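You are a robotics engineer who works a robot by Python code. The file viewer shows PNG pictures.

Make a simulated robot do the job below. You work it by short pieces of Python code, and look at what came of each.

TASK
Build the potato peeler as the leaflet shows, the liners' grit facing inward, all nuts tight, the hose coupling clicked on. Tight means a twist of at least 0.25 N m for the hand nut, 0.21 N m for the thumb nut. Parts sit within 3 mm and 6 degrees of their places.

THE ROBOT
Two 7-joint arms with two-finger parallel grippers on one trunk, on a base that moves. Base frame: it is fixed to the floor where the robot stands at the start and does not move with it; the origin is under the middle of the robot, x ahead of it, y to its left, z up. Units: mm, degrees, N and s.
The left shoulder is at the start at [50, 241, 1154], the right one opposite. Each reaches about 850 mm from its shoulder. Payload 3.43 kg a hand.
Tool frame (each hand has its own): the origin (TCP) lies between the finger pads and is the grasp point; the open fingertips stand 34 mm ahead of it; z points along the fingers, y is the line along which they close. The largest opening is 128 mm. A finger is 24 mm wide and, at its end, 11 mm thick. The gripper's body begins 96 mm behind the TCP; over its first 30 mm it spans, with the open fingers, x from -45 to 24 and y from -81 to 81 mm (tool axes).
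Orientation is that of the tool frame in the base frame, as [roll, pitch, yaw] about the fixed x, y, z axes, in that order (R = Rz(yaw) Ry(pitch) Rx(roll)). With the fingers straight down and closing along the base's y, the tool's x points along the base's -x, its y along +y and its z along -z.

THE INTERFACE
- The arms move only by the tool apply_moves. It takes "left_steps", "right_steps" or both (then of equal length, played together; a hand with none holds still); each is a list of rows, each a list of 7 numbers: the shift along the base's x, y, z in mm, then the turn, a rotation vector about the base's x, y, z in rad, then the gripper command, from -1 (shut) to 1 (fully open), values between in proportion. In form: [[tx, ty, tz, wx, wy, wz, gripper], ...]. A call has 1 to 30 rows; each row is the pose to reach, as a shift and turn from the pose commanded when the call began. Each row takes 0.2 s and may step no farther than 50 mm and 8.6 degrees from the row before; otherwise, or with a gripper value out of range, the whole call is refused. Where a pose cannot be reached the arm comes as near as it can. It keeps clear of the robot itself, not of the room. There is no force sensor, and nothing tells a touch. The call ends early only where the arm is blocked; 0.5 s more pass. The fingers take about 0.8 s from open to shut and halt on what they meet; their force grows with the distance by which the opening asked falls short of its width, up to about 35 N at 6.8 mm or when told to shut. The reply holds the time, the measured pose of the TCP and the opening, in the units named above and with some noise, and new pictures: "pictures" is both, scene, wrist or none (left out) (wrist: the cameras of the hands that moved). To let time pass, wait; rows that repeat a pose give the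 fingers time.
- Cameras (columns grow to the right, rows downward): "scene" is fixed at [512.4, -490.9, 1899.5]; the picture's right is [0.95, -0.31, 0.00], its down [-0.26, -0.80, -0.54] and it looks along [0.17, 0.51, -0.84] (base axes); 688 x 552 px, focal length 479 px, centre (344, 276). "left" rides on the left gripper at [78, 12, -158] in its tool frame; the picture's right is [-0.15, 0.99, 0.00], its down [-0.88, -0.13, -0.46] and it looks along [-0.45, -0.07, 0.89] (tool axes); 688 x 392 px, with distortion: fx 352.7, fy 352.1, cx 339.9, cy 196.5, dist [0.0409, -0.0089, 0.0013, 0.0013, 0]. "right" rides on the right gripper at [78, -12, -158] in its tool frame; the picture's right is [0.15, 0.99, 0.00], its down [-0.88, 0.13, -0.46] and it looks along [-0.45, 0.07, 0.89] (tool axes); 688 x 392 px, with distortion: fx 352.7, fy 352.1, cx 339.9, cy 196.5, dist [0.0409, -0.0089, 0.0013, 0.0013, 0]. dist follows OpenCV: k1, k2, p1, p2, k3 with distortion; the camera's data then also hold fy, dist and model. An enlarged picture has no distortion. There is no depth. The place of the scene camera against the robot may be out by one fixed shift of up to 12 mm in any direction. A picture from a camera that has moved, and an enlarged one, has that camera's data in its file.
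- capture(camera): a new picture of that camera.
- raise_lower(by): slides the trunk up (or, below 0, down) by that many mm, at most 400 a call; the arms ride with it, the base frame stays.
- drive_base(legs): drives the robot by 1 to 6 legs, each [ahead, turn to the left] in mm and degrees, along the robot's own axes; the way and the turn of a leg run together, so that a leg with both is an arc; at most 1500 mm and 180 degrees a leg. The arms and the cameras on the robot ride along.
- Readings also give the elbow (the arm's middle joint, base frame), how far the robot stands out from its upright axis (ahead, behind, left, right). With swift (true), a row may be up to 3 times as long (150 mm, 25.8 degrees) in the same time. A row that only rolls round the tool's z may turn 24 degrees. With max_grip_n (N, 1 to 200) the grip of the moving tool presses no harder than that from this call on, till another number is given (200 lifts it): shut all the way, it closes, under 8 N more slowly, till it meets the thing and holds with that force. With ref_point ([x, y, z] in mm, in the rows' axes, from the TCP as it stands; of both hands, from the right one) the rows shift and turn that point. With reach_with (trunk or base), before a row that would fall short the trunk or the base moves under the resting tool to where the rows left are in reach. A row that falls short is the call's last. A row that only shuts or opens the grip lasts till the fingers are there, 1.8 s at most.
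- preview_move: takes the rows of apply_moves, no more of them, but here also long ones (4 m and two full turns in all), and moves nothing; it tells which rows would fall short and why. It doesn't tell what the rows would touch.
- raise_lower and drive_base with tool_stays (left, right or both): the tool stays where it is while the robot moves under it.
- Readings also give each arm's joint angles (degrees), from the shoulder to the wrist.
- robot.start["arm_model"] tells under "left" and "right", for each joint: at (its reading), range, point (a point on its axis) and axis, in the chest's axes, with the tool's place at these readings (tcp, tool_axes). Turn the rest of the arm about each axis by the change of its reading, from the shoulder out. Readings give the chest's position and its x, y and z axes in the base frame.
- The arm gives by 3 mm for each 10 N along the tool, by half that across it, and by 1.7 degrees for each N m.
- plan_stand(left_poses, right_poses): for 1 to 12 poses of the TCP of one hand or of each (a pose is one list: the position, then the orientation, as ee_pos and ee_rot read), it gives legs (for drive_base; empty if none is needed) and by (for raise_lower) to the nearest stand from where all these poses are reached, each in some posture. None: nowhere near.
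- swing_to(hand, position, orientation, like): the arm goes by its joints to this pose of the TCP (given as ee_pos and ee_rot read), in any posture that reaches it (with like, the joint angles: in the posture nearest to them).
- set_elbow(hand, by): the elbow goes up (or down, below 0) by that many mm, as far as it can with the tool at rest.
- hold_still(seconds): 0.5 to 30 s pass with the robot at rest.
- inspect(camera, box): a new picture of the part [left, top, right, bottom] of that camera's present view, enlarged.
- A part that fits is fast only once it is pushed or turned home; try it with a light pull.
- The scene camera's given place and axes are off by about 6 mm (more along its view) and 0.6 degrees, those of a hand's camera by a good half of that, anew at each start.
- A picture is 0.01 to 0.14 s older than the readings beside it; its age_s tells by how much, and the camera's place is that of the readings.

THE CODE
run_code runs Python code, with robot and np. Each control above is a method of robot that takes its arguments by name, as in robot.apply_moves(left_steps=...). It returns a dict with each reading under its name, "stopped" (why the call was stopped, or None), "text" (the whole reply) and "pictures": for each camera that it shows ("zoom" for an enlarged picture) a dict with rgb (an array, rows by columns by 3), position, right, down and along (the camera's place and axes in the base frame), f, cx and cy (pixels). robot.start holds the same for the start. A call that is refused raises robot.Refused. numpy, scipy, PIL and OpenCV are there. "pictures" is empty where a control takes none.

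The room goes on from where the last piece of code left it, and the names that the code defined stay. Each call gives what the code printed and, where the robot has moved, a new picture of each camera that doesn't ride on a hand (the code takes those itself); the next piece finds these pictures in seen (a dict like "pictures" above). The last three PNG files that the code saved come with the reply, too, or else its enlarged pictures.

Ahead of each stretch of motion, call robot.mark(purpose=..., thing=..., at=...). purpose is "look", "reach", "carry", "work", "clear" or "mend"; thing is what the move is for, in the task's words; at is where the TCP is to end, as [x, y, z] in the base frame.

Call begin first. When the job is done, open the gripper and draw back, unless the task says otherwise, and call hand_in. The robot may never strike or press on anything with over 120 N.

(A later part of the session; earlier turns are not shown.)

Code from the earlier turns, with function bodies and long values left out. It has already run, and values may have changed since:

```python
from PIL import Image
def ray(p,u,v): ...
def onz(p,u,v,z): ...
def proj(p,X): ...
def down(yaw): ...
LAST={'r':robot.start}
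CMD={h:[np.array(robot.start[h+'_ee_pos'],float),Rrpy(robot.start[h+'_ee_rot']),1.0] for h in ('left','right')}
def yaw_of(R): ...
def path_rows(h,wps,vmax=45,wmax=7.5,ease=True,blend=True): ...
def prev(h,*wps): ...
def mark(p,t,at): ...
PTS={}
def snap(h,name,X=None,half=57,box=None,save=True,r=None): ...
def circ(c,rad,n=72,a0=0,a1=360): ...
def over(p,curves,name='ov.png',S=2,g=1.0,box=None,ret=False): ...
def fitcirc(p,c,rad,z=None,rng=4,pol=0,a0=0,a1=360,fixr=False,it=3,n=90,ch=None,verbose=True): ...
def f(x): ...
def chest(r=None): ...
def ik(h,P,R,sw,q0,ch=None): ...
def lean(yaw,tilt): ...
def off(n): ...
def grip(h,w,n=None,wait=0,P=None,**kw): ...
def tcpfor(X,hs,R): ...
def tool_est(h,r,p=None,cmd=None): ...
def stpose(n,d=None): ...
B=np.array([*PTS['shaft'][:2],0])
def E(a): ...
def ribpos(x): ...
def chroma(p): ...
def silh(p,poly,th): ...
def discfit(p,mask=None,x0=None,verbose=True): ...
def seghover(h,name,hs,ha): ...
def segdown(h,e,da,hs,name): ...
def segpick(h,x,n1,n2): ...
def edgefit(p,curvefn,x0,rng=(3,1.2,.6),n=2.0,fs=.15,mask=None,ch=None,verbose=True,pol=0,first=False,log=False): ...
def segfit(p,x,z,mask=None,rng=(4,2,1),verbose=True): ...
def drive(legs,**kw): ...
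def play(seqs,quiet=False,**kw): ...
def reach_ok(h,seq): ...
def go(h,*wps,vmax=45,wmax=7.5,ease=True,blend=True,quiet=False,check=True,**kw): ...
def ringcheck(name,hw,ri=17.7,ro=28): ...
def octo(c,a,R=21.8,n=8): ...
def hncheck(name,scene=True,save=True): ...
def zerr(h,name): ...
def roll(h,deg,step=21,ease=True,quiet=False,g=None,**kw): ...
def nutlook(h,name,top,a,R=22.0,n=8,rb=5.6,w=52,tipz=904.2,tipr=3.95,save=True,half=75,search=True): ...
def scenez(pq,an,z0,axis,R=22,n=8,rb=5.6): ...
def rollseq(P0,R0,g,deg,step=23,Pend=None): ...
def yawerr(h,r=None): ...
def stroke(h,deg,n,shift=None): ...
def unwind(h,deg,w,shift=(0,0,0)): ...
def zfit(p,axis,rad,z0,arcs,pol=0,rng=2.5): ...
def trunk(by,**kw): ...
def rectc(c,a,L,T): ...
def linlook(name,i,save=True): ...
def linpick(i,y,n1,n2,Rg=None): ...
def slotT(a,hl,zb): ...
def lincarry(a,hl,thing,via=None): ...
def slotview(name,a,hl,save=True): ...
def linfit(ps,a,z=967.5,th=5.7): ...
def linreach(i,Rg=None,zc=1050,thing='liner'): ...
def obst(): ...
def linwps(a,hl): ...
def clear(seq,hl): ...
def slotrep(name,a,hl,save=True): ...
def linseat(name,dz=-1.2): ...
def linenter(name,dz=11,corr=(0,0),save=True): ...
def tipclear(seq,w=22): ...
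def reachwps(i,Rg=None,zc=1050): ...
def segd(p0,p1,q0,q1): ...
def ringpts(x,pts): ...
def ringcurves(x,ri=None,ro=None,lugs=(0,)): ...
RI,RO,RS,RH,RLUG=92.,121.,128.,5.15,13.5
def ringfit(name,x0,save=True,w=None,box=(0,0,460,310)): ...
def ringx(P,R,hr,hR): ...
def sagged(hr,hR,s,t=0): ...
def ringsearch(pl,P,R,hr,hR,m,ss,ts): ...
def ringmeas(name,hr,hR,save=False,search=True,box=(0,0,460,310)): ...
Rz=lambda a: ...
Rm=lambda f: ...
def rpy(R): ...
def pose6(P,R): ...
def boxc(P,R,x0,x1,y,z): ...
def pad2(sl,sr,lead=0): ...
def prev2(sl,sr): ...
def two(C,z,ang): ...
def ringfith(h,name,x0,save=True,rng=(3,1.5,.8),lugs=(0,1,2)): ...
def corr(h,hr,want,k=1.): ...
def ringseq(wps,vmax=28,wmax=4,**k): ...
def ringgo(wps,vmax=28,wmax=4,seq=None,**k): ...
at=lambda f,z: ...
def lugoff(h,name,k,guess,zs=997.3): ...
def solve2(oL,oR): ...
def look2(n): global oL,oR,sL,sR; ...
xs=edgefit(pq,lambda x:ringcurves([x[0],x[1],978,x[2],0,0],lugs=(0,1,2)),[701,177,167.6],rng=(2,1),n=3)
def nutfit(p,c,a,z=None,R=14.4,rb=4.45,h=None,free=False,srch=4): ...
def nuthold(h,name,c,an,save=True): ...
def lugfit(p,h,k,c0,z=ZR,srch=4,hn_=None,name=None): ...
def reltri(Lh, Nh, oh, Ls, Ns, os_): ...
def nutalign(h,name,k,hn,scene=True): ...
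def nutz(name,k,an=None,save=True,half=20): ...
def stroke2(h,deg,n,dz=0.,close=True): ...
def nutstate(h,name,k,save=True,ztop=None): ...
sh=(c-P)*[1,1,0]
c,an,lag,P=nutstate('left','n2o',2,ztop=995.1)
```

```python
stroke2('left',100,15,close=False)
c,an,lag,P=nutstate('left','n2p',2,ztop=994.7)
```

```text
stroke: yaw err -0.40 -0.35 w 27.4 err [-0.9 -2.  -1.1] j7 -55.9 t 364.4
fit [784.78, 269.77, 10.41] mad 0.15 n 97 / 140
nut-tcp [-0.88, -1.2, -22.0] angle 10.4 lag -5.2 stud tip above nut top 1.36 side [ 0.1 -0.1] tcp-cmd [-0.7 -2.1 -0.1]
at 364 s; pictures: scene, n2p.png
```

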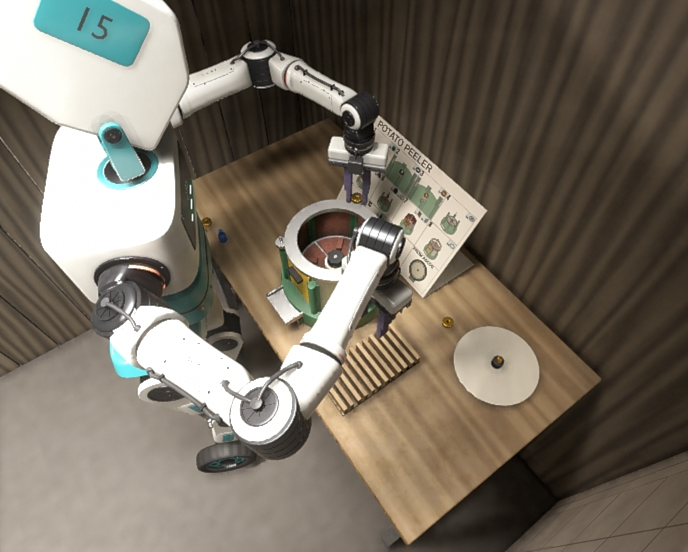

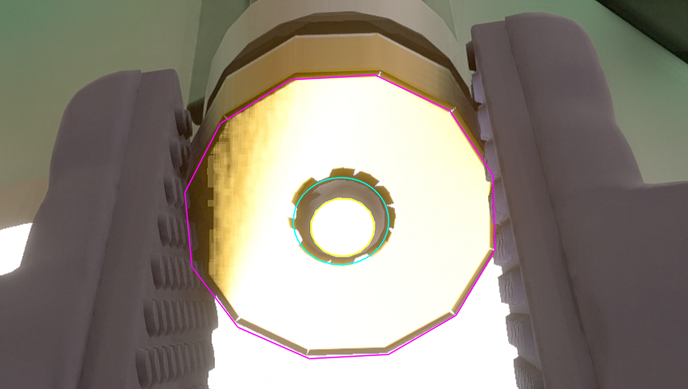

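```python
stroke2('left',108,15,close=False)
c,an,lag,P=nutstate('left','n2q',2,ztop=994.3)
pq=nutz('n2qs',2)
```

```text
stroke: yaw err 0.00 -0.06 w 27.4 err [ 0.1 -1.7  0. ] j7 -163.5 t 366.3
fit [785.63, 272.65, -9.15] mad 0.12 n 104 / 140
nut-tcp [-0.78, 0.9, -22.75] angle 20.8 lag -7.1 stud tip above nut top -1.37 side [-0.1 -0.1] tcp-cmd [ 0.  -1.4  0.3]
at 366 s; pictures: scene, n2q.png, n2qs.png
```

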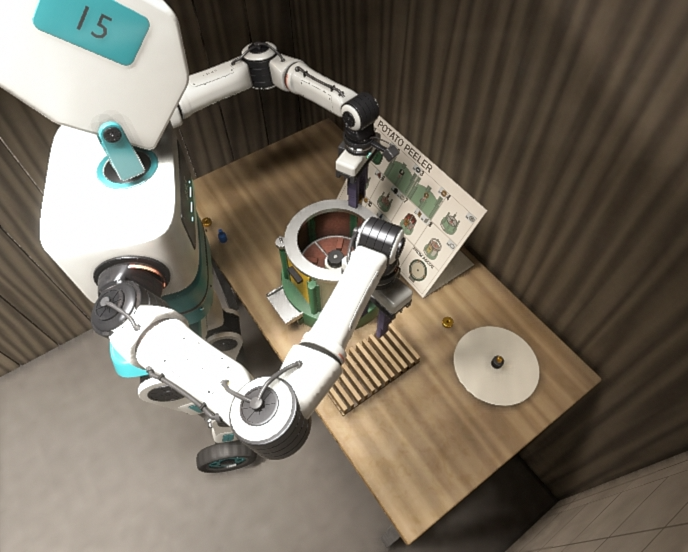

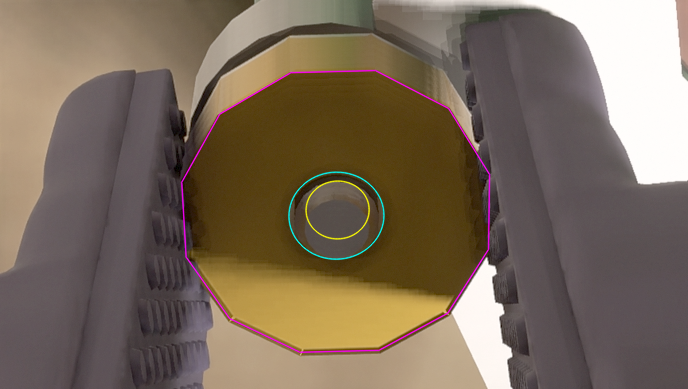

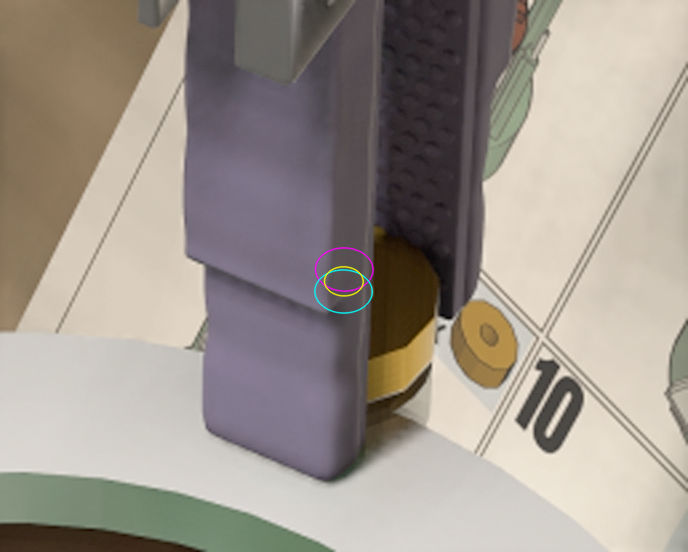

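```python
unwind('left',323,40,(0.,0.6,0.))
c,an,lag,P=nutstate('left','n2r',2,ztop=994.3,save=True);pq=nutz('n2rs',2)
sh=(c-P)*[1,1,0];print(sh)
stroke('left',105,15,shift=sh*.8)
c,an,lag,P=nutstate('left','n2s',2,ztop=994.0)
```

```text
unwind: yaw err -0.30 -0.21 j7 159.2
fit [786.3, 272.83, -8.9] mad 0.09 n 135 / 140
nut-tcp [0.41, -1.51, -22.85] angle 21.1 lag 0.3 stud tip above nut top 2.40 side [-0.1  0. ] tcp-cmd [-0.5  0.6  0.4]
[ 0.4 -1.5 -0. ]
stroke: yaw err -0.40 -0.39 w 27.5 err [ 1.4 -1.4  0.2] j7 54.2 t 374.3
fit [788.06, 270.87, -16.78] mad 0.07 n 102 / 140
nut-tcp [0.6, -0.18, -23.32] angle 13.2 lag 7.6 stud tip above nut top 2.59 side [-0.  -0.1] tcp-cmd [ 0.8 -1.5  0.5]
at 374 s; pictures: scene, n2r.png, n2rs.png, n2s.png
```

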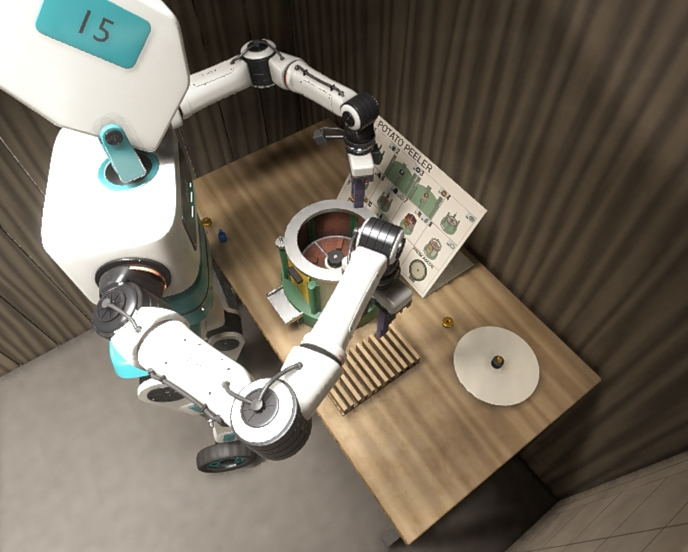

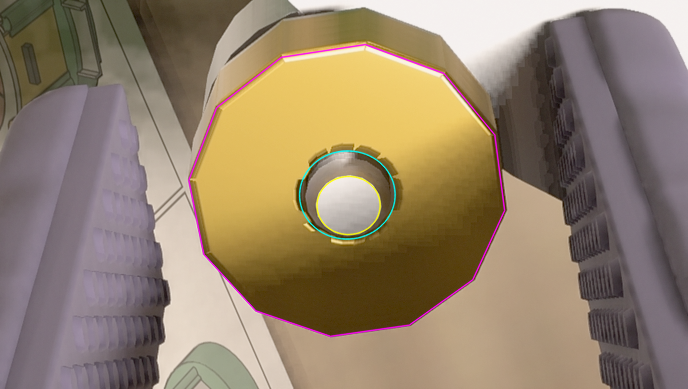

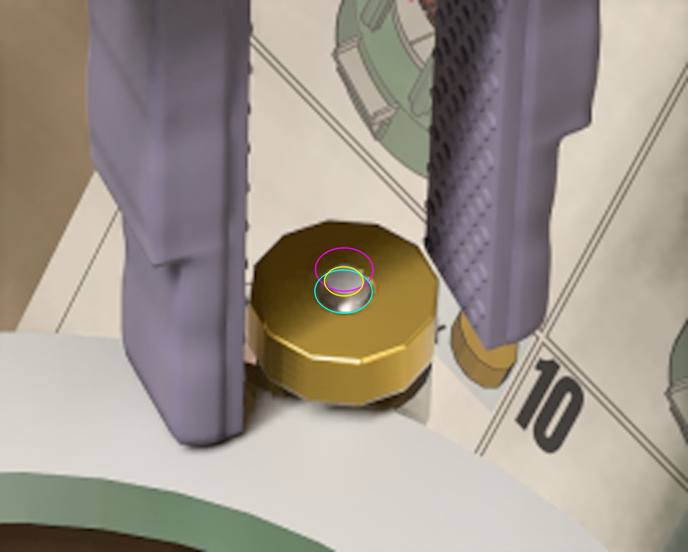

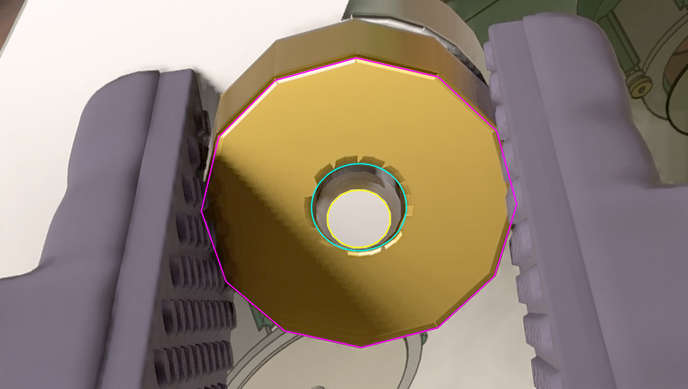

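```python
for i,dg in enumerate((108,108)):
    stroke2('left',dg,15,close=False)
    c,an,lag2,P=nutstate('left','n2t%d'%i,2,ztop=994.3)
    if yawerr('left')[1]>.15 or abs(lag2-lag)>3.5: break
```

```text
stroke: yaw err -0.40 -0.38 w 29.0 err [-0.2 -0.1  0.9] j7 -53.9 t 376.1
fit [785.34, 270.4, 11.38] mad 0.12 n 88 / 140
nut-tcp [-0.83, -1.41, -23.44] angle 11.4 lag -6.3 stud tip above nut top -0.82 side [ 0.3 -0.2] tcp-cmd [-0.5 -0.7  1. ]
at 376 s; pictures: scene, n2t0.png
```

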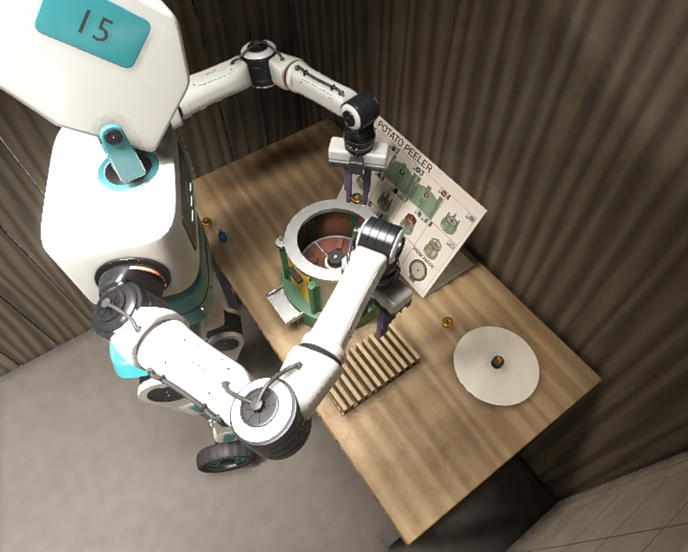

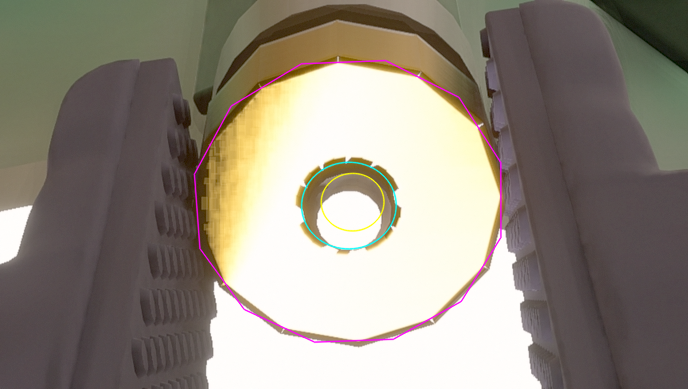

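```python
stroke2('left',110,15,close=False)
c,an,lag2,P=nutstate('left','n2u',2,ztop=994.)
```

```text
stroke: yaw err 0.30 0.30 w 28.3 err [-0.5  0.7  0. ] j7 -163.2 t 378.0
fit [785.11, 272.81, -1.7] mad 0.12 n 95 / 140
nut-tcp [-0.32, 0.26, -23.78] angle 28.3 lag -0.0 stud tip above nut top -1.13 side [-0.1 -0.1] tcp-cmd [-1.3  0.   1. ]
at 378 s; pictures: scene, n2u.png
```

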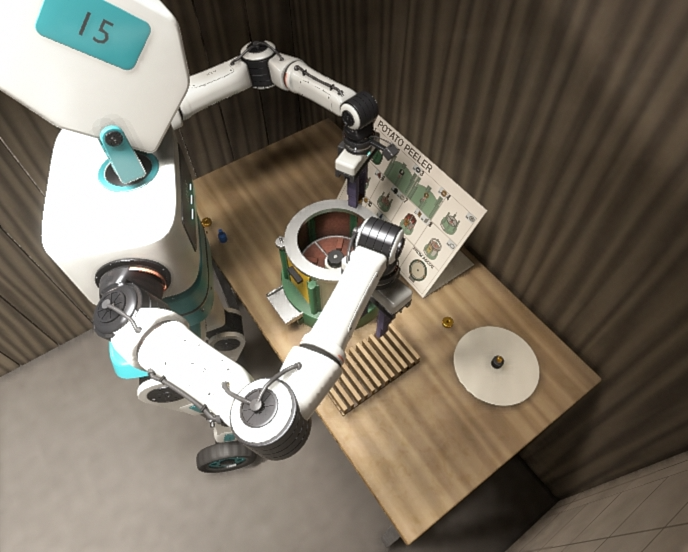

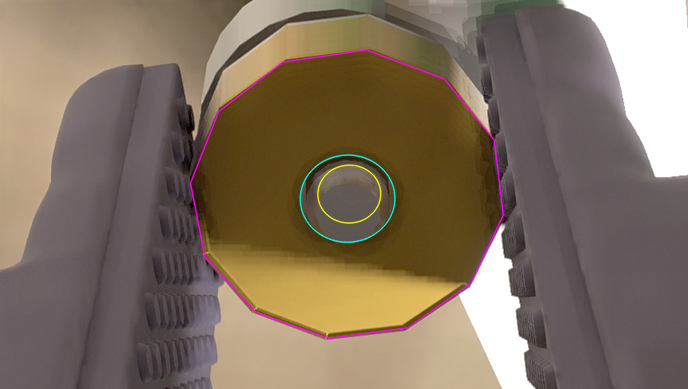

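```python
def firm(h,deg,n=30):
    P0,R0,g=CMD[h]
    seq=[(P0,R0,-1.)]+[(P0,Rz(-deg*f)@R0,-1.) for f in(.35,.7,1)]
    r=play({h:seq},quiet=True,max_grip_n=n)
    print('firm: yaw err %.2f %.2f'%yawerr(h),'w',r[h+'_width'],'err',np.array(r[h+'_ee_pos'])-CMD[h][0],'j7',r[h+'_joint angles'][6])
firm('left',5,30)
c,an,lag2,P=nutstate('left','n2v',2,ztop=994.)
```

```text
firm: yaw err 0.40 0.41 w 28.0 err [-0.5  0.8  0. ] j7 -168.1
fit [786.03, 273.09, -6.89] mad 0.09 n 100 / 140
nut-tcp [-0.2, 0.29, -23.64] angle 23.1 lag -0.3 stud tip above nut top -1.44 side [-0.1 -0.1] tcp-cmd [-0.5  0.3  0.9]
at 379 s; pictures: scene, n2v.png
```

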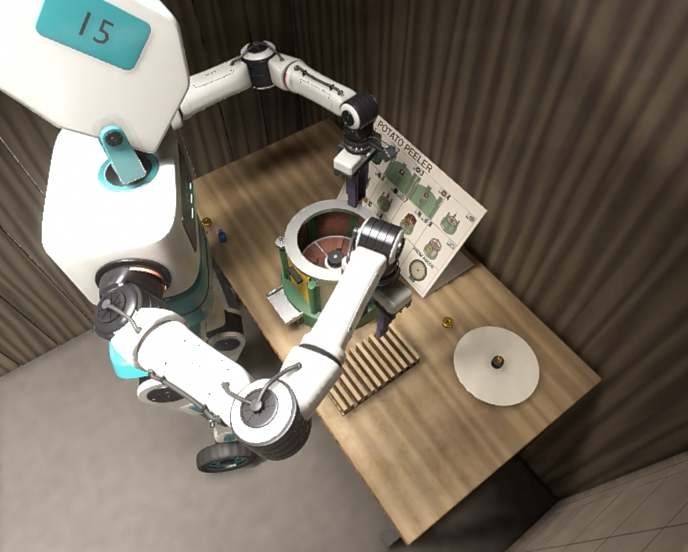

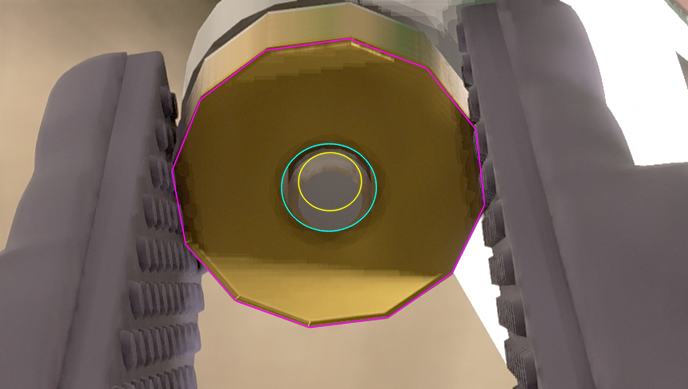

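```python
unwind('left',120,38,(0,0,-.6))
c,an,lag,P=nutstate('left','n2w',2,ztop=993.8,save=False)
sh=(c-P)*[1,1,0];print(sh)
if np.linalg.norm(sh)>1: CMD['left'][0]=CMD['left'][0]
P0,R0,g=CMD['left']
play({'left':[(P0+sh*.7,R0,-1.)]},quiet=True,max_grip_n=30);print('closed: yaw err %.2f %.2f'%yawerr('left'),LAST['r']['left_width'])
firm('left',12,30)
c,an,lag2,P=nutstate('left','n2x',2,ztop=993.8)
```

```text
unwind: yaw err -0.20 -0.07 j7 -48.7
fit [785.71, 271.12, -7.61] mad 0.13 n 122 / 140
nut-tcp [-1.19, -1.88, -22.18] angle 22.4 lag -0.5 stud tip above nut top 2.67 side [-0.  0.] tcp-cmd [ 0.2  0.5 -0.2]
[-1.2 -1.9 -0. ]
closed: yaw err 0.00 0.03 29.2
firm: yaw err 0.10 0.14 w 28.4 err [-0.6 -0.9  0.3] j7 -60.2
fit [785.23, 270.74, -7.31] mad 0.12 n 101 / 140
nut-tcp [-0.38, -0.3, -22.32] angle 22.7 lag 11.5 stud tip above nut top 2.58 side [-0.  0.] tcp-cmd [-0.2 -0.2 -0.1]
at 383 s; pictures: scene, n2x.png
```

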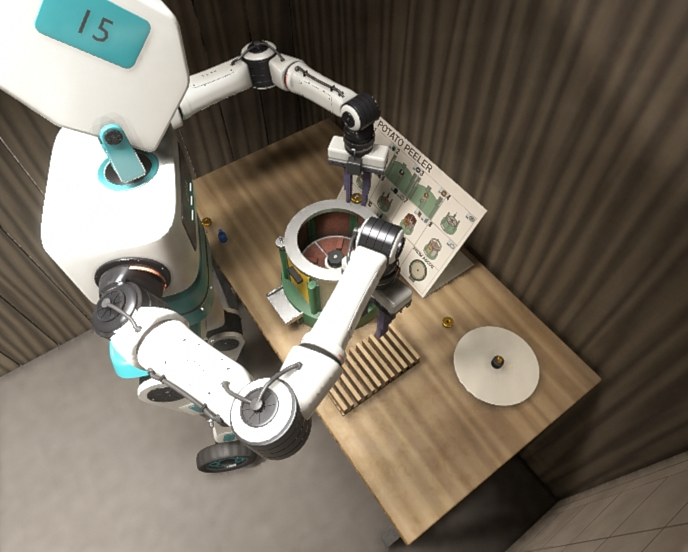

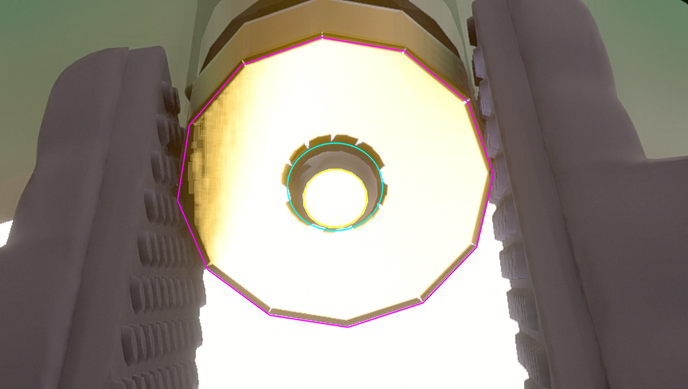

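```python
firm('left',20,200)
c,an,lag2,P=nutstate('left','n2y',2,ztop=993.8,save=False)
firm('left',5,200)
c,an,lag2,P=nutstate('left','n2z',2,ztop=993.8)
```

```text
firm: yaw err 0.70 0.87 w 27.3 err [0.9 0.4 0.1] j7 -79.6
fit [785.42, 271.12, -14.1] mad 0.14 n 98 / 140
nut-tcp [-1.13, -0.67, -22.46] angle 15.9 lag -5.9 stud tip above nut top 2.59 side [ 0. -0.] tcp-cmd [0.7 0.6 0.1]
firm: yaw err 1.10 0.99 w 27.3 err [0.7 0.3 0.1] j7 -84.2
fit [785.12, 271.11, 11.53] mad 0.11 n 98 / 140
nut-tcp [-1.13, -0.67, -22.87] angle 11.5 lag -5.6 stud tip above nut top 2.64 side [-0.  0.] tcp-cmd [0.4 0.6 0.5]
at 385 s; pictures: scene, n2z.png
```

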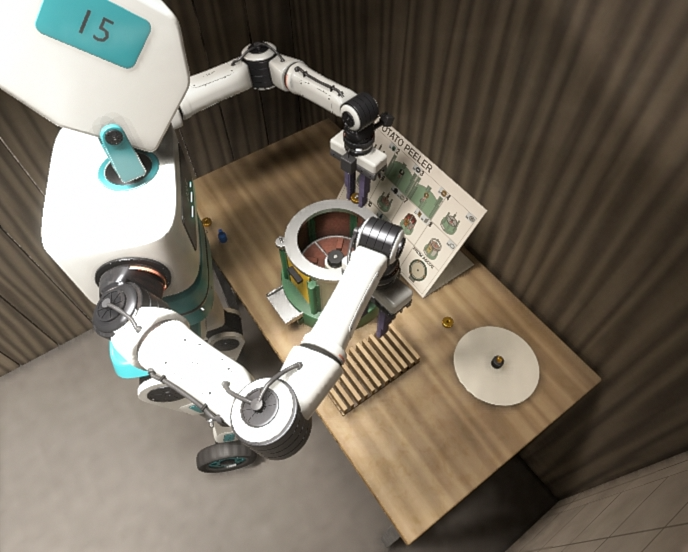

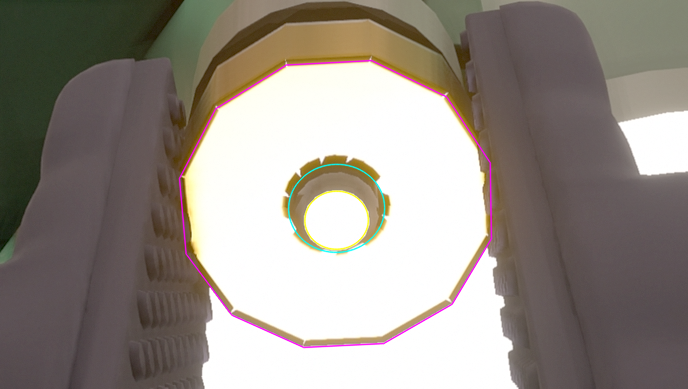

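```python
mark('clear','thumb nut',CMD['left'][0]+[0,0,60])
grip('left',42,n=200,quiet=True);print('open: yaw err %.2f %.2f'%yawerr('left'))
c,an,lag2,P=nutstate('left','n2zz',2,ztop=993.8,save=False)
pq=snap('scene','ringon2',B+[0,0,980],half=62,save=False)
xs2=edgefit(pq,lambda x:ringcurves([x[0],x[1],978,x[2],0,0],lugs=(0,)),xs,rng=(2,1),n=3)
over(pq,ringcurves([xs[0],xs[1],978,xs[2],0,0],lugs=(0,1,2))+[circ(B+RS*E(167.6+120*k)+[0,0,997.3],3) for k in range(3)],S=2,name='ringon2.png')
```

```text
open: yaw err 0.20 0.19
fit [785.22, 270.99, 11.94] mad 0.18 n 119 / 140
nut-tcp [0.54, -1.07, -22.37] angle 11.9 lag -4.3 stud tip above nut top 2.62 side [-0.1  0.2] tcp-cmd [-1.2  0.9 -0. ]
fit [702.15, 179.18, 167.72] mad 0.24 n 344 / 384
at 386 s; pictures: scene, ringon2.png
```

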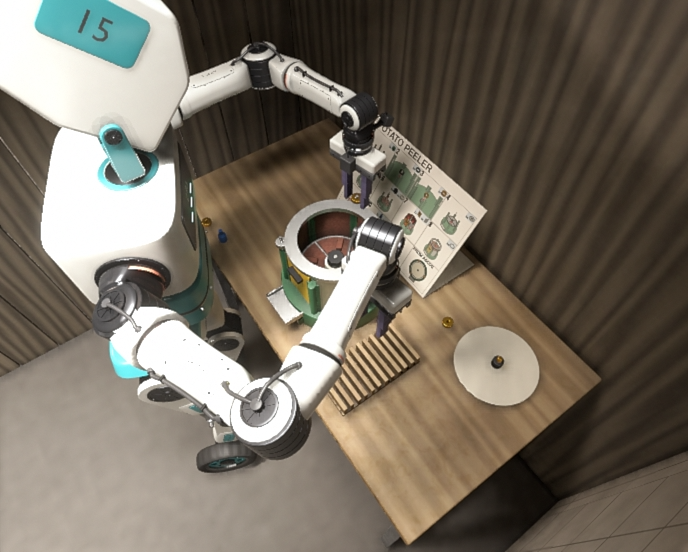

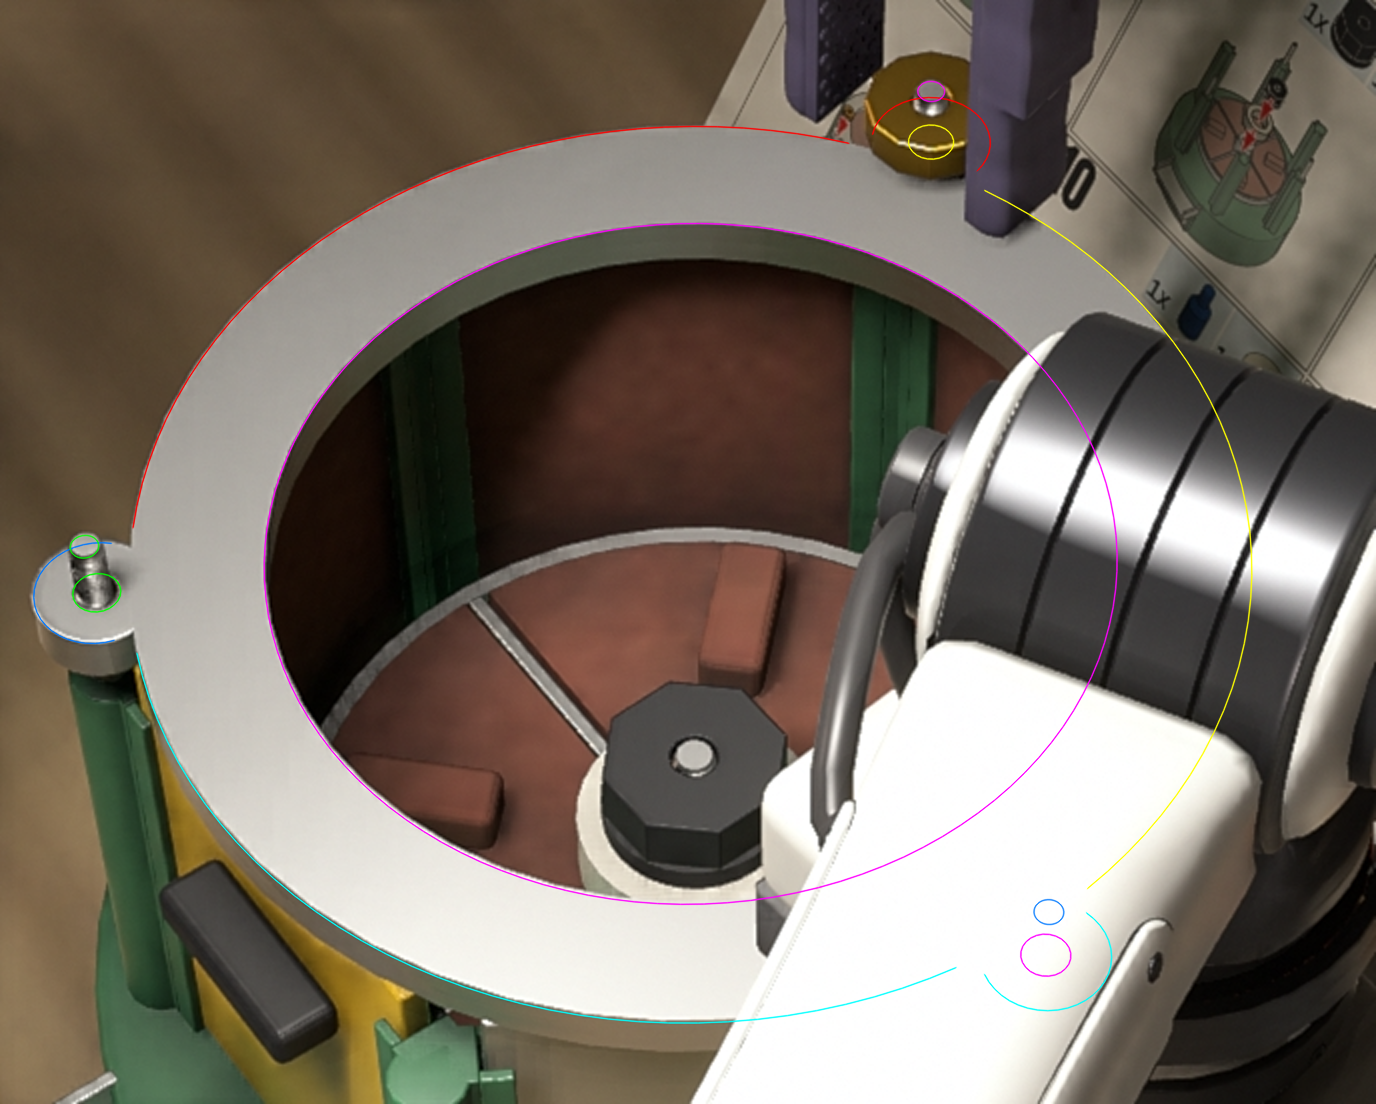

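```python
ims=[]
for nm in('nut1','nut3'):
    pq=snap('scene',nm+'s',PTS[nm],half=20,save=False)
    c0=onz(pq,*proj(pq,PTS[nm])[0],772.)
    c,an,x=nutfit(pq,c0,0,R=14.6,srch=2.5);print(nm,c,an%30);globals()['X'+nm]=(c,an%30)
    ims.append(over(pq,[octo(c,an,14.6,12),circ(c,4.45)],S=1,ret=True))
Image.fromarray(np.hstack(ims)).save('nuts13.png')
pl1=snap('scene','lid_s',np.array([1013,-168,775.]),half=57,save=True)
pl2=snap('scene','lid_s2',np.array([1013,-168,790.]),half=18,save=True)
```

```text
fit [395.94, 507.52, 8.19] mad 0.16 n 119 / 140
nut1 [395.9 507.5 772. ] 8.194002513735727
fit [944.88, -22.73, 5.81] mad 0.14 n 110 / 140
nut3 [944.9 -22.7 772. ] 5.812202324271602
at 386 s; pictures: nuts13.png, lid_s.png, lid_s2.png
```

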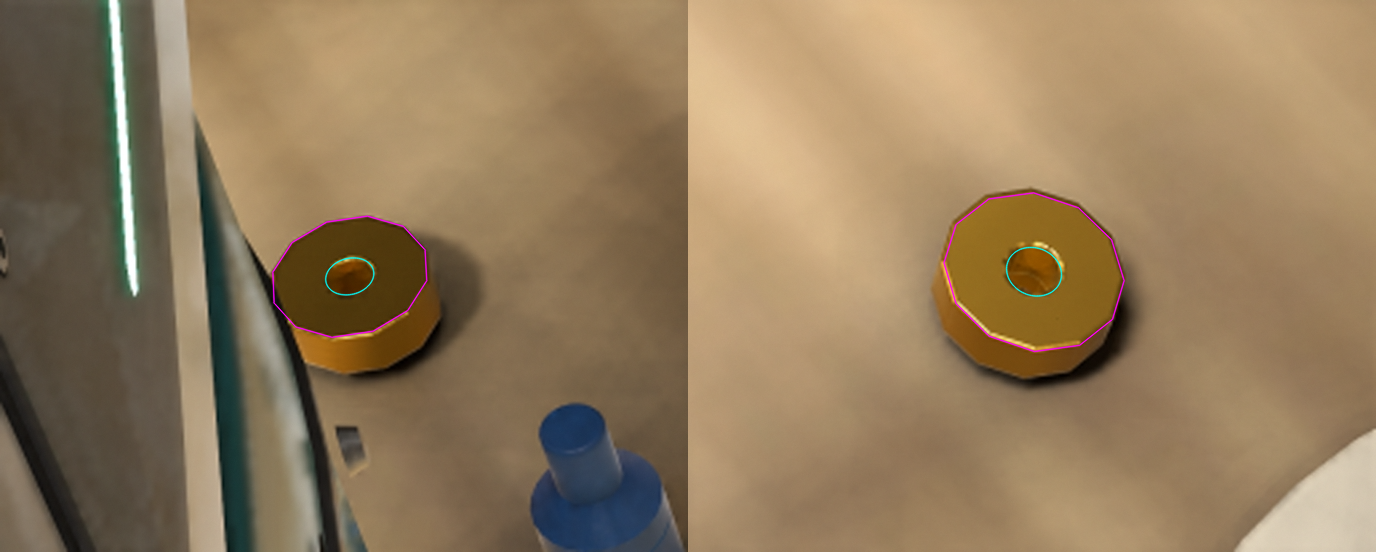

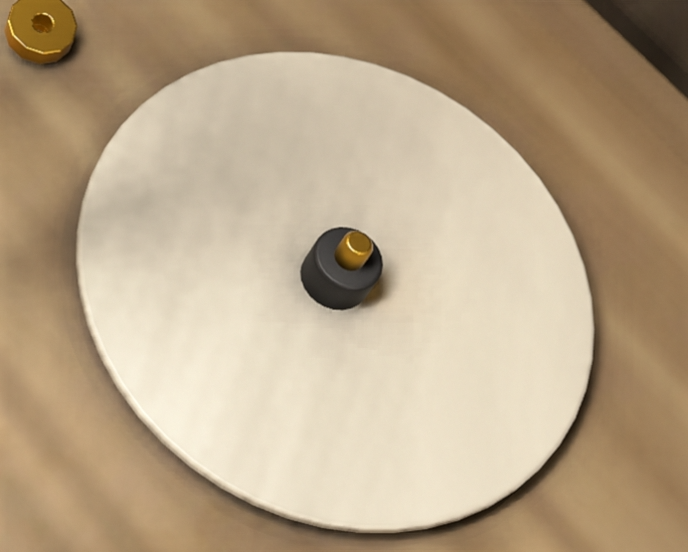

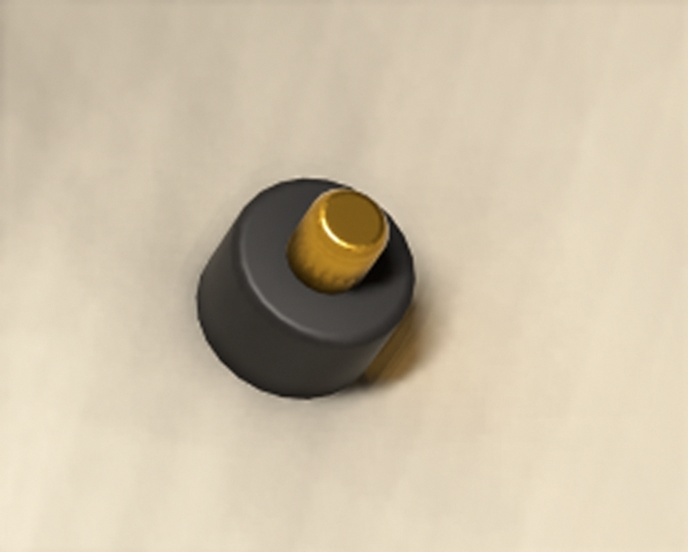

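```python
cl_,rl=fitcirc(pl1,[1013,-168,768],100,rng=8,a0=[(-10,170)],pol=-1)
ZLID=768
def zax(p,uvp,axis):
    o,d=ray(p,*uvp);t=((axis[:2]-o[:2])@d[:2])/(d[:2]@d[:2]);return (o+t*d).round(1)
print('boss top',zax(pl2,(323,258),cl_),'nipple top',zax(pl2,(353,217),cl_),'boss base',zax(pl2,(290,312),cl_))
cp,cR=chest();hd=np.degrees(np.arctan2(cR[1,0],cR[0,0]));dh=18-hd;print(dh)
eq=lambda P:cp*[1,1,0]+Rz(-dh)@(np.array(P,float)-cp*[1,1,0])
N1,an1=Xnut1;N3,an3=Xnut3
y1=an1+15+30;y3=an3+15
SFL=B+127.8*E(167.6)+[0,0,997.3];SR=B+127.8*E(-72.4)+[0,0,997.3]
print(y1,y3,eq(N1),eq(N3))
P0=CMD['left'][0];y0=yaw_of(CMD['left'][1]);print('left yaw',y0,'right yaw',yaw_of(CMD['right'][1]))
H1=eq(N1*[1,1,0]+[0,0,900]);d=H1-P0;d[2]=0
wl=[(P0+[0,0,25],None,None),(P0+d*.1+[0,0,45],y0+10,None),(P0+d*.5+[0,0,25],y0+80,None),(H1+[0,0,40],y1-dh-20,46),(H1,y1-dh,46)]
prev('left',*wl,(eq(N1+[0,0,22]),None,None))
prev('left',*wl,(eq(N1+[0,0,22]),None,None),(eq(N1+[20,0,120]),None,None),(eq((N1+SFL)/2+[40,0,160]),y1-dh+15,None),(eq(SFL+[0,0,50]),75-dh,None),(eq(SFL+[0,0,18]),75-dh,None))
P0=CMD['right'][0];H3=eq(N3*[1,1,0]+[0,0,930])
wr=[(H3,y3-dh,46)]
prev('right',*wr,(eq(N3+[0,0,22]),None,None),(eq(N3+[0,0,150]),None,None),(eq(SR+[0,0,50]),50-dh,None))
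ch=(cp,Rz(18))
q=np.array([60,100,-80,130,70,-80,50.])
for P,yw in[(N1+[0,0,22],y1),(SFL+[0,0,50],75),(SFL+[0,0,18],75),(np.array([432,433,810.]),40),(B+[0,0,1060],40)]:
    for sw in(75,95):
        q,e,s=ik('left',P,down(yw),sw,q,ch);print(np.round(q),round(e,1),round(s))
q=np.array(LAST['r']['right_joint angles'])
for P,R in[(N3+[0,0,22],down(y3)),(SR+[0,0,50],down(50)),(cl_*[1,1,0]+[0,0,805],lean(-15,15)),(cl_*[1,1,0]+[0,0,805],lean(-15,20)),(B+[0,0,1060],lean(20,15))]:
    q,e,s=ik('right',P,R,100,q,ch);print(np.round(q),round(e,1),round(s))
```

```text
circle [1011.03, -166.15, 768.0] r 104.87 mad 0.06 n 45
boss top [1010.8 -165.9  791.9] nipple top [1011. -166.  808.] boss base [1011.1 -166.3  771.4]
23.071491250718676
53.194002513735725 20.812202324271603 [508.  433.1 772. ] [ 805.2 -269.8  772. ]
left yaw -149.00000000000009 right yaw 24.384019192043894
left hand would fall short: row 17, 18, 19, 20, 21, 22, 23, 24, 25, 26, 27, 28 (row 17: joint 4 at its end (1 is at the shoulder); short by 4.0 mm and 1.0 degrees; another posture of the arm reaches the last pose; with reach_with the robot looks for a place from which the rows are in reach)
left hand would fall short: row 10, 11, 12, 13, 14, 15, 16, 17, 18, 19, 20, 21 (row 10: joint 4 at its end (1 is at the shoulder); short by 38.0 mm and 13.0 degrees; another posture of the arm reaches the last pose; with reach_with the robot looks for a place from which the rows are in reach)
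right hand would fall short: row 5, 6, 8, 9, 10, 11, 12, 14, 15 (row 5: joint 7 at its end (1 is at the shoulder); short by 11.0 mm and 1.0 degrees; another posture of the arm reaches the last pose; with reach_with the robot looks for a place from which the rows are in reach)
[ -1.  64. -43. 139.  40. -86.  96.] 0.0 75
[ 44.  71. -93. 139.  44. -73. 111.] 0.0 95
[  85.   -5.  -74.  102.   88. -108.  163.] 0.0 75
[100.  -3. -86. 102. 100. -92. 162.] 0.0 95
[  82.   -4.  -77.  103.   85. -105.  163.] 0.0 75
[ 97.  -3. -89. 103.  97. -89. 163.] 0.0 95
[ 45.  52. -88. 138.  46. -88. 109.] 0.0 75
[  73.   48. -118.  138.   50.  -74.  121.] 0.0 95
[  89.  -17.  -73.   66.   82. -105.  103.] 0.0 75
[100. -15. -87.  66.  99. -94. 103.] 0.0 95
[  73.   41.  -96.   49.  -91.   67. -172.] 10.4 101
[ 120.   60. -113.  115.  -76.   87. -161.] 0.0 100
[  69.   42.  -89.   25.  -89.   56. -163.] 0.0 100
[  68.   49.  -89.   40.  -97.   51. -152.] 0.0 100
[ 111.   45.  -98.  126.  -89.   84. -101.] 0.0 100
at 386 s; pictures: scene
```

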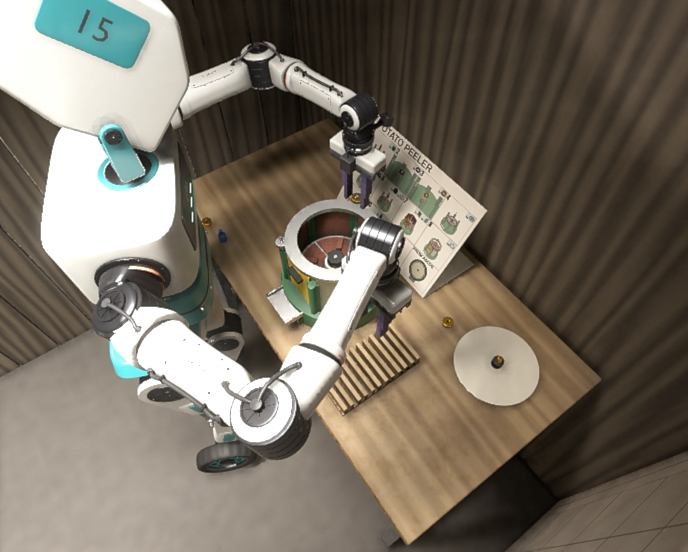

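```python
dh=23-hd
y1=an1+15;y3=an3+15-30
P0=CMD['left'][0];y0=yaw_of(CMD['left'][1])
H1=eq(N1+[0,0,62]);out=Rz(-dh)@E(22);d=H1-P0;d[2]=0
wl=[(P0+[0,0,25],None,None),(P0+d*.1+[0,0,45],y0+10,None),(H1+out*130+[0,0,150],y0+90,None),(H1+out*35+[0,0,35],y1-dh,46),(H1,y1-dh,46)]
print(y1-dh,[w[0] for w in wl])
sl=path_rows('left',wl,45,8);print(len(sl),tipclear(sl,44))
prev('left',*wl,(eq(N1+[0,0,22]),None,None))
prev('left',(H1+out*130+[0,0,150],y0+90,None),(H1+out*35+[0,0,35],y1-dh,46),(H1,None,None),(eq(N1+[0,0,22]),None,None),(H1+out*5,None,None),(H1+out*70+[0,0,100],y1-dh+10,None),(eq((N1+SFL)/2+[60,10,170]),y1-dh+30,None),(eq(SFL+[0,0,50]),73-dh,None),(eq(SFL+[0,0,18]),73-dh,None))
P0=CMD['right'][0];H3=eq(N3+[0,0,66])
wr=[((P0+H3)/2+[0,0,50],None,46),(H3,y3-dh,46)]
wr=[((P0+H3)/2+[0,0,50],(yaw_of(CMD['right'][1])+y3-dh)/2-5,46),(H3,y3-dh,46)]
prev('right',*wr,(eq(N3+[0,0,22]),None,None),(eq(N3+[0,0,150]),None,None),(eq(SR+[0,0,50]),50-dh,None))
ch=(cp,Rz(23));q=np.array([60,100,-80,130,70,-80,50.])
for P,yw in[(N1+[0,0,62],y1),(N1+[0,0,22],y1),(SFL+[0,0,50],73),(SFL+[0,0,18],73)]:
    q,e,s=ik('left',P,down(yw),90,q,ch);print(np.round(q),round(e,1),round(s))
q=np.array(LAST['r']['right_joint angles'])
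for P,R in[(N3+[0,0,22],down(y3)),(SR+[0,0,50],down(55)),(cl_*[1,1,0]+[0,0,805],lean(-15,10)),(cl_*[1,1,0]+[0,0,805],lean(-15,15)),(B+[0,0,1060],lean(20,15))]:
    q,e,s=ik('right',P,R,100,q,ch);print(np.round(q),round(e,1),round(s))
```

```text
-4.877488736982951 [array([ 785.9,  271.2, 1041.2]), array([ 760. ,  285.2, 1061.2]), array([657. , 397.7, 984. ]), array([562.5, 407.8, 869. ]), array([527.7, 411.5, 834. ])]
21 {'stud0': (18.0, 0)}
every row is in reach
left hand would fall short: row 16, 17, 18 (row 16: joint 7 at its end (1 is at the shoulder); short by 12.0 mm and 49.0 degrees; another posture of the arm reaches the last pose; with reach_with the robot looks for a place from which the rows are in reach)
every row is in reach
[ 54.  68. -92. 142.  53. -80.  78.] 0.0 90
[ 47.  65. -92. 136.  47. -76.  77.] 0.0 90
[ 96.  -8. -82.  98.  97. -96. 157.] 0.0 90
[ 93.  -8. -86.  99.  94. -93. 157.] 0.0 90
[  70.   49.  -92.   52.  -90.   68. -145.] 0.0 100
[ 130.   67. -123.  120.  -75.   87. -165.] 0.0 100
[  68.   46.  -87.   20.  -85.   62. -169.] 0.0 100
[  66.   54.  -85.   38.  -93.   56. -157.] 0.0 100
[ 115.   51. -101.  130.  -88.   84.  -99.] 0.0 100
at 386 s; pictures: scene
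```

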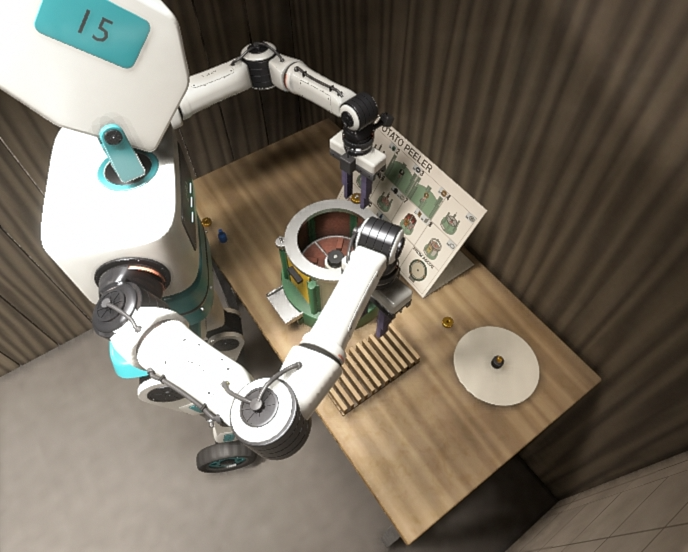

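```python
P0=CMD['left'][0];d=H1-P0;d[2]=0
wl=[(P0+[0,0,25],None,None),(P0+d*.1+[0,0,45],y0+10,None),(H1+out*130+[0,0,160],y0+90,None),(H1+out*55+[0,0,60],y1-dh,46)]
sl=path_rows('left',wl,45,8);print(tipclear(sl,44))
P0=CMD['right'][0];H3=eq(N3+[0,0,90])
sr=path_rows('right',[((P0+H3)/2+[0,0,50],(yaw_of(CMD['right'][1])+y3-dh)/2-5,46),(H3,y3-dh,46)],30,6)
sl,sr=pad2(sl,sr);t=prev2(sl,sr);print(len(sl),t)
if 'every row' in t:
    mark('reach','thumb nut',N1+[0,0,22])
    play({'left':sl,'right':sr})
    drive([[0,dh]])
    prev('left',(N1+[0,0,60],y1,None),(N1+[0,0,22],None,None))
```

```text
{'stud0': (17.9, 0)}
20 every row is in reach
left pos [583.6 406.4 892.6] err [ 1.2  0.8 -1.4] yaw -5.0 rerr [ 0.21  0.08 -0.12] w 46.1 q [ 77.8  65.6 -97.2 137.7  72.9 -81.7  73.7] chestz 1213.9 t 391.2
right pos [ 762.3 -315.2  861.9] err [-0.3 -0.5 -0.1] yaw -37.2 rerr [0.06 0.08 0.06] w 45.0 q [  86.4   53.  -108.1   60.5  -81.2   70.7 -141.5] chestz 1213.9 t 391.2
t: 393.0
left_ee_pos: [450.4, 527.1, 894.6]
left_ee_rot: [179.7, -0.1, -157.6]
left_width: 46.1
left_joint angles: [77.7, 65.7, -97.2, 137.7, 72.9, -81.7, 73.6]
left_elbow: [250.5, 743.0, 1178.4]
right_ee_pos: [941.3, -30.6, 861.4]
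right_ee_rot: [179.9, 0.0, 170.3]
right_width: 45.0
right_joint angles: [86.4, 53.1, -108.1, 60.7, -81.3, 70.7, -141.3]
right_elbow: [686.3, -149.5, 1192.2]
trunk travel left (down, up): [-384.0, 17.0]
robot x, y, heading: [271.9, 198.2, 22.5]
stands out: [590.0, 280.0, 574.0, 543.0]
chest position: [269.6, 194.7, 1213.9]
chest axes: [[0.9246, 0.3809, 0.0], [-0.3809, 0.9246, 0.0003], [0.0001, -0.0003, 1.0]]
robot uv [314.7 107.4]
every row is in reach
at 393 s; pictures: scene
```

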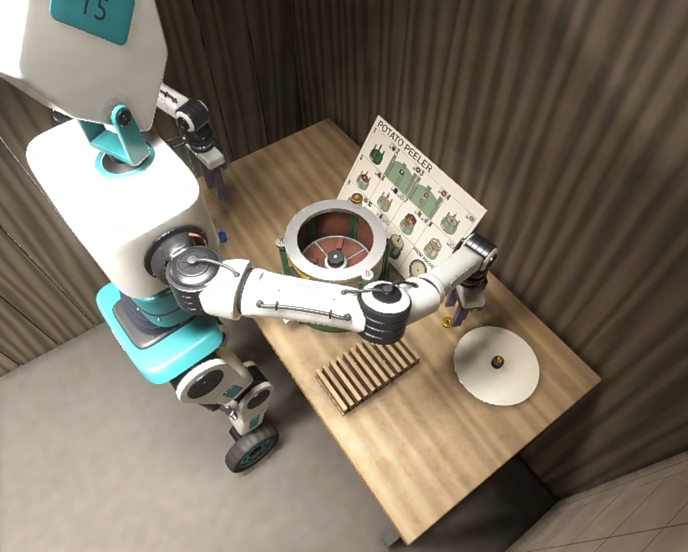

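```python
pn=snap('left','n1a',N1,half=57,save=False)
c,an,x=nutfit(pn,N1,an1,h='left',R=14.8);print(c,an%30,off('n1a'))
N1=c.copy();y1=(an%30)+15
go('left',(N1+[0,0,68]+E(22)*18,y1,None),(N1+[0,0,52]+E(22)*3,None,None),vmax=30)
c,an,hn=nuthold('left','n1b',N1,an)
```

```text
fit [395.78, 507.57, 7.73] mad 0.05 n 128 / 140
[395.8 507.6 772. ] 7.725385054954092 (array([ 0.5,  0.2, -0. ]), array([-0. ,  0. ,  0.1]))
left pos [398.2 507.5 823.9] err [-0.4 -1.2 -0.1] yaw 22.5 rerr [ 0.15  0.17 -0.23] w 46.1 q [  64.8   67.1 -105.2  140.6   53.   -75.    80.1] chestz 1213.9 t 394.4
fit [396.32, 507.06, 7.11] mad 0.12 n 124 / 140
nut in tool [2.54, -0.22, 51.81] lag -0.4 (array([ 0.2, -0.6, -0.2]), array([ 0.1,  0.2, -0.2]))
at 394 s; pictures: scene, n1b.png
```

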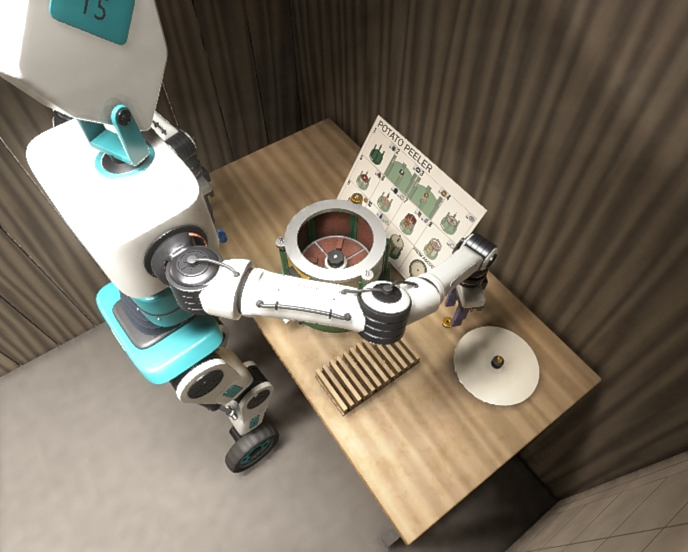

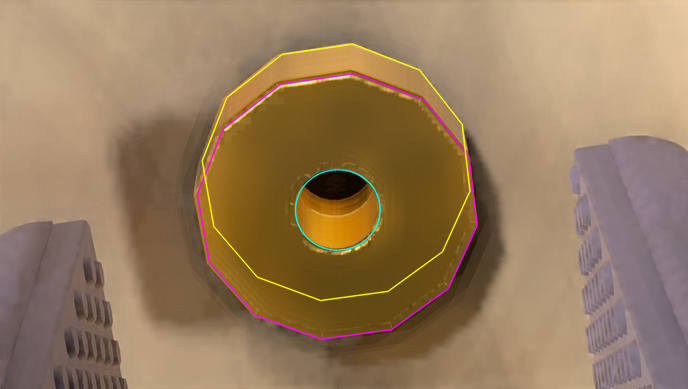

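```python
Pg=CMD['left'][0]+CMD['left'][1]@(hn-[0,0,22.])
go('left',(Pg+[0,0,14],None,None),(Pg,None,None),vmax=16,quiet=True)
grip('left',0,n=20)
c,an,hn=nuthold('left','n1c',c,an)
Rn=down(76);T=tcpfor(SFL+[0,0,14.2+12],hn,Rn);P0=CMD['left'][0].copy();print(T)
wl=[(P0+[1,0,22],None,None),(P0+[55,-15,85],y1+5,None),(np.array([520,400,1000.]),y1+25,None),(np.array([566,260,1058.]),70,None),(T+[0,0,6],Rn,None),(T,None,None)]
prev('left',*wl);print(tipclear(path_rows('left',wl),30))
```

```text
left pos [395.7 508.6 793.7] err [-0.6  1.1 -0.5] yaw 22.7 rerr [ 0.09  0.04 -0.03] w 27.4 q [  60.7   65.3 -106.7  136.9   48.2  -71.8   80.8] chestz 1213.9 t 397.4
fit [394.36, 507.12, 0.11] mad 0.13 n 99 / 140
nut in tool [1.97, 0.09, 22.33] lag -7.6 (array([-0.1,  0.3,  0.1]), array([ 0.,  0., -0.]))
[ 576.7  206.1 1045.8]
every row is in reach
{'stud2': (18.3, 11)}
at 397 s; pictures: scene, n1c.png
```

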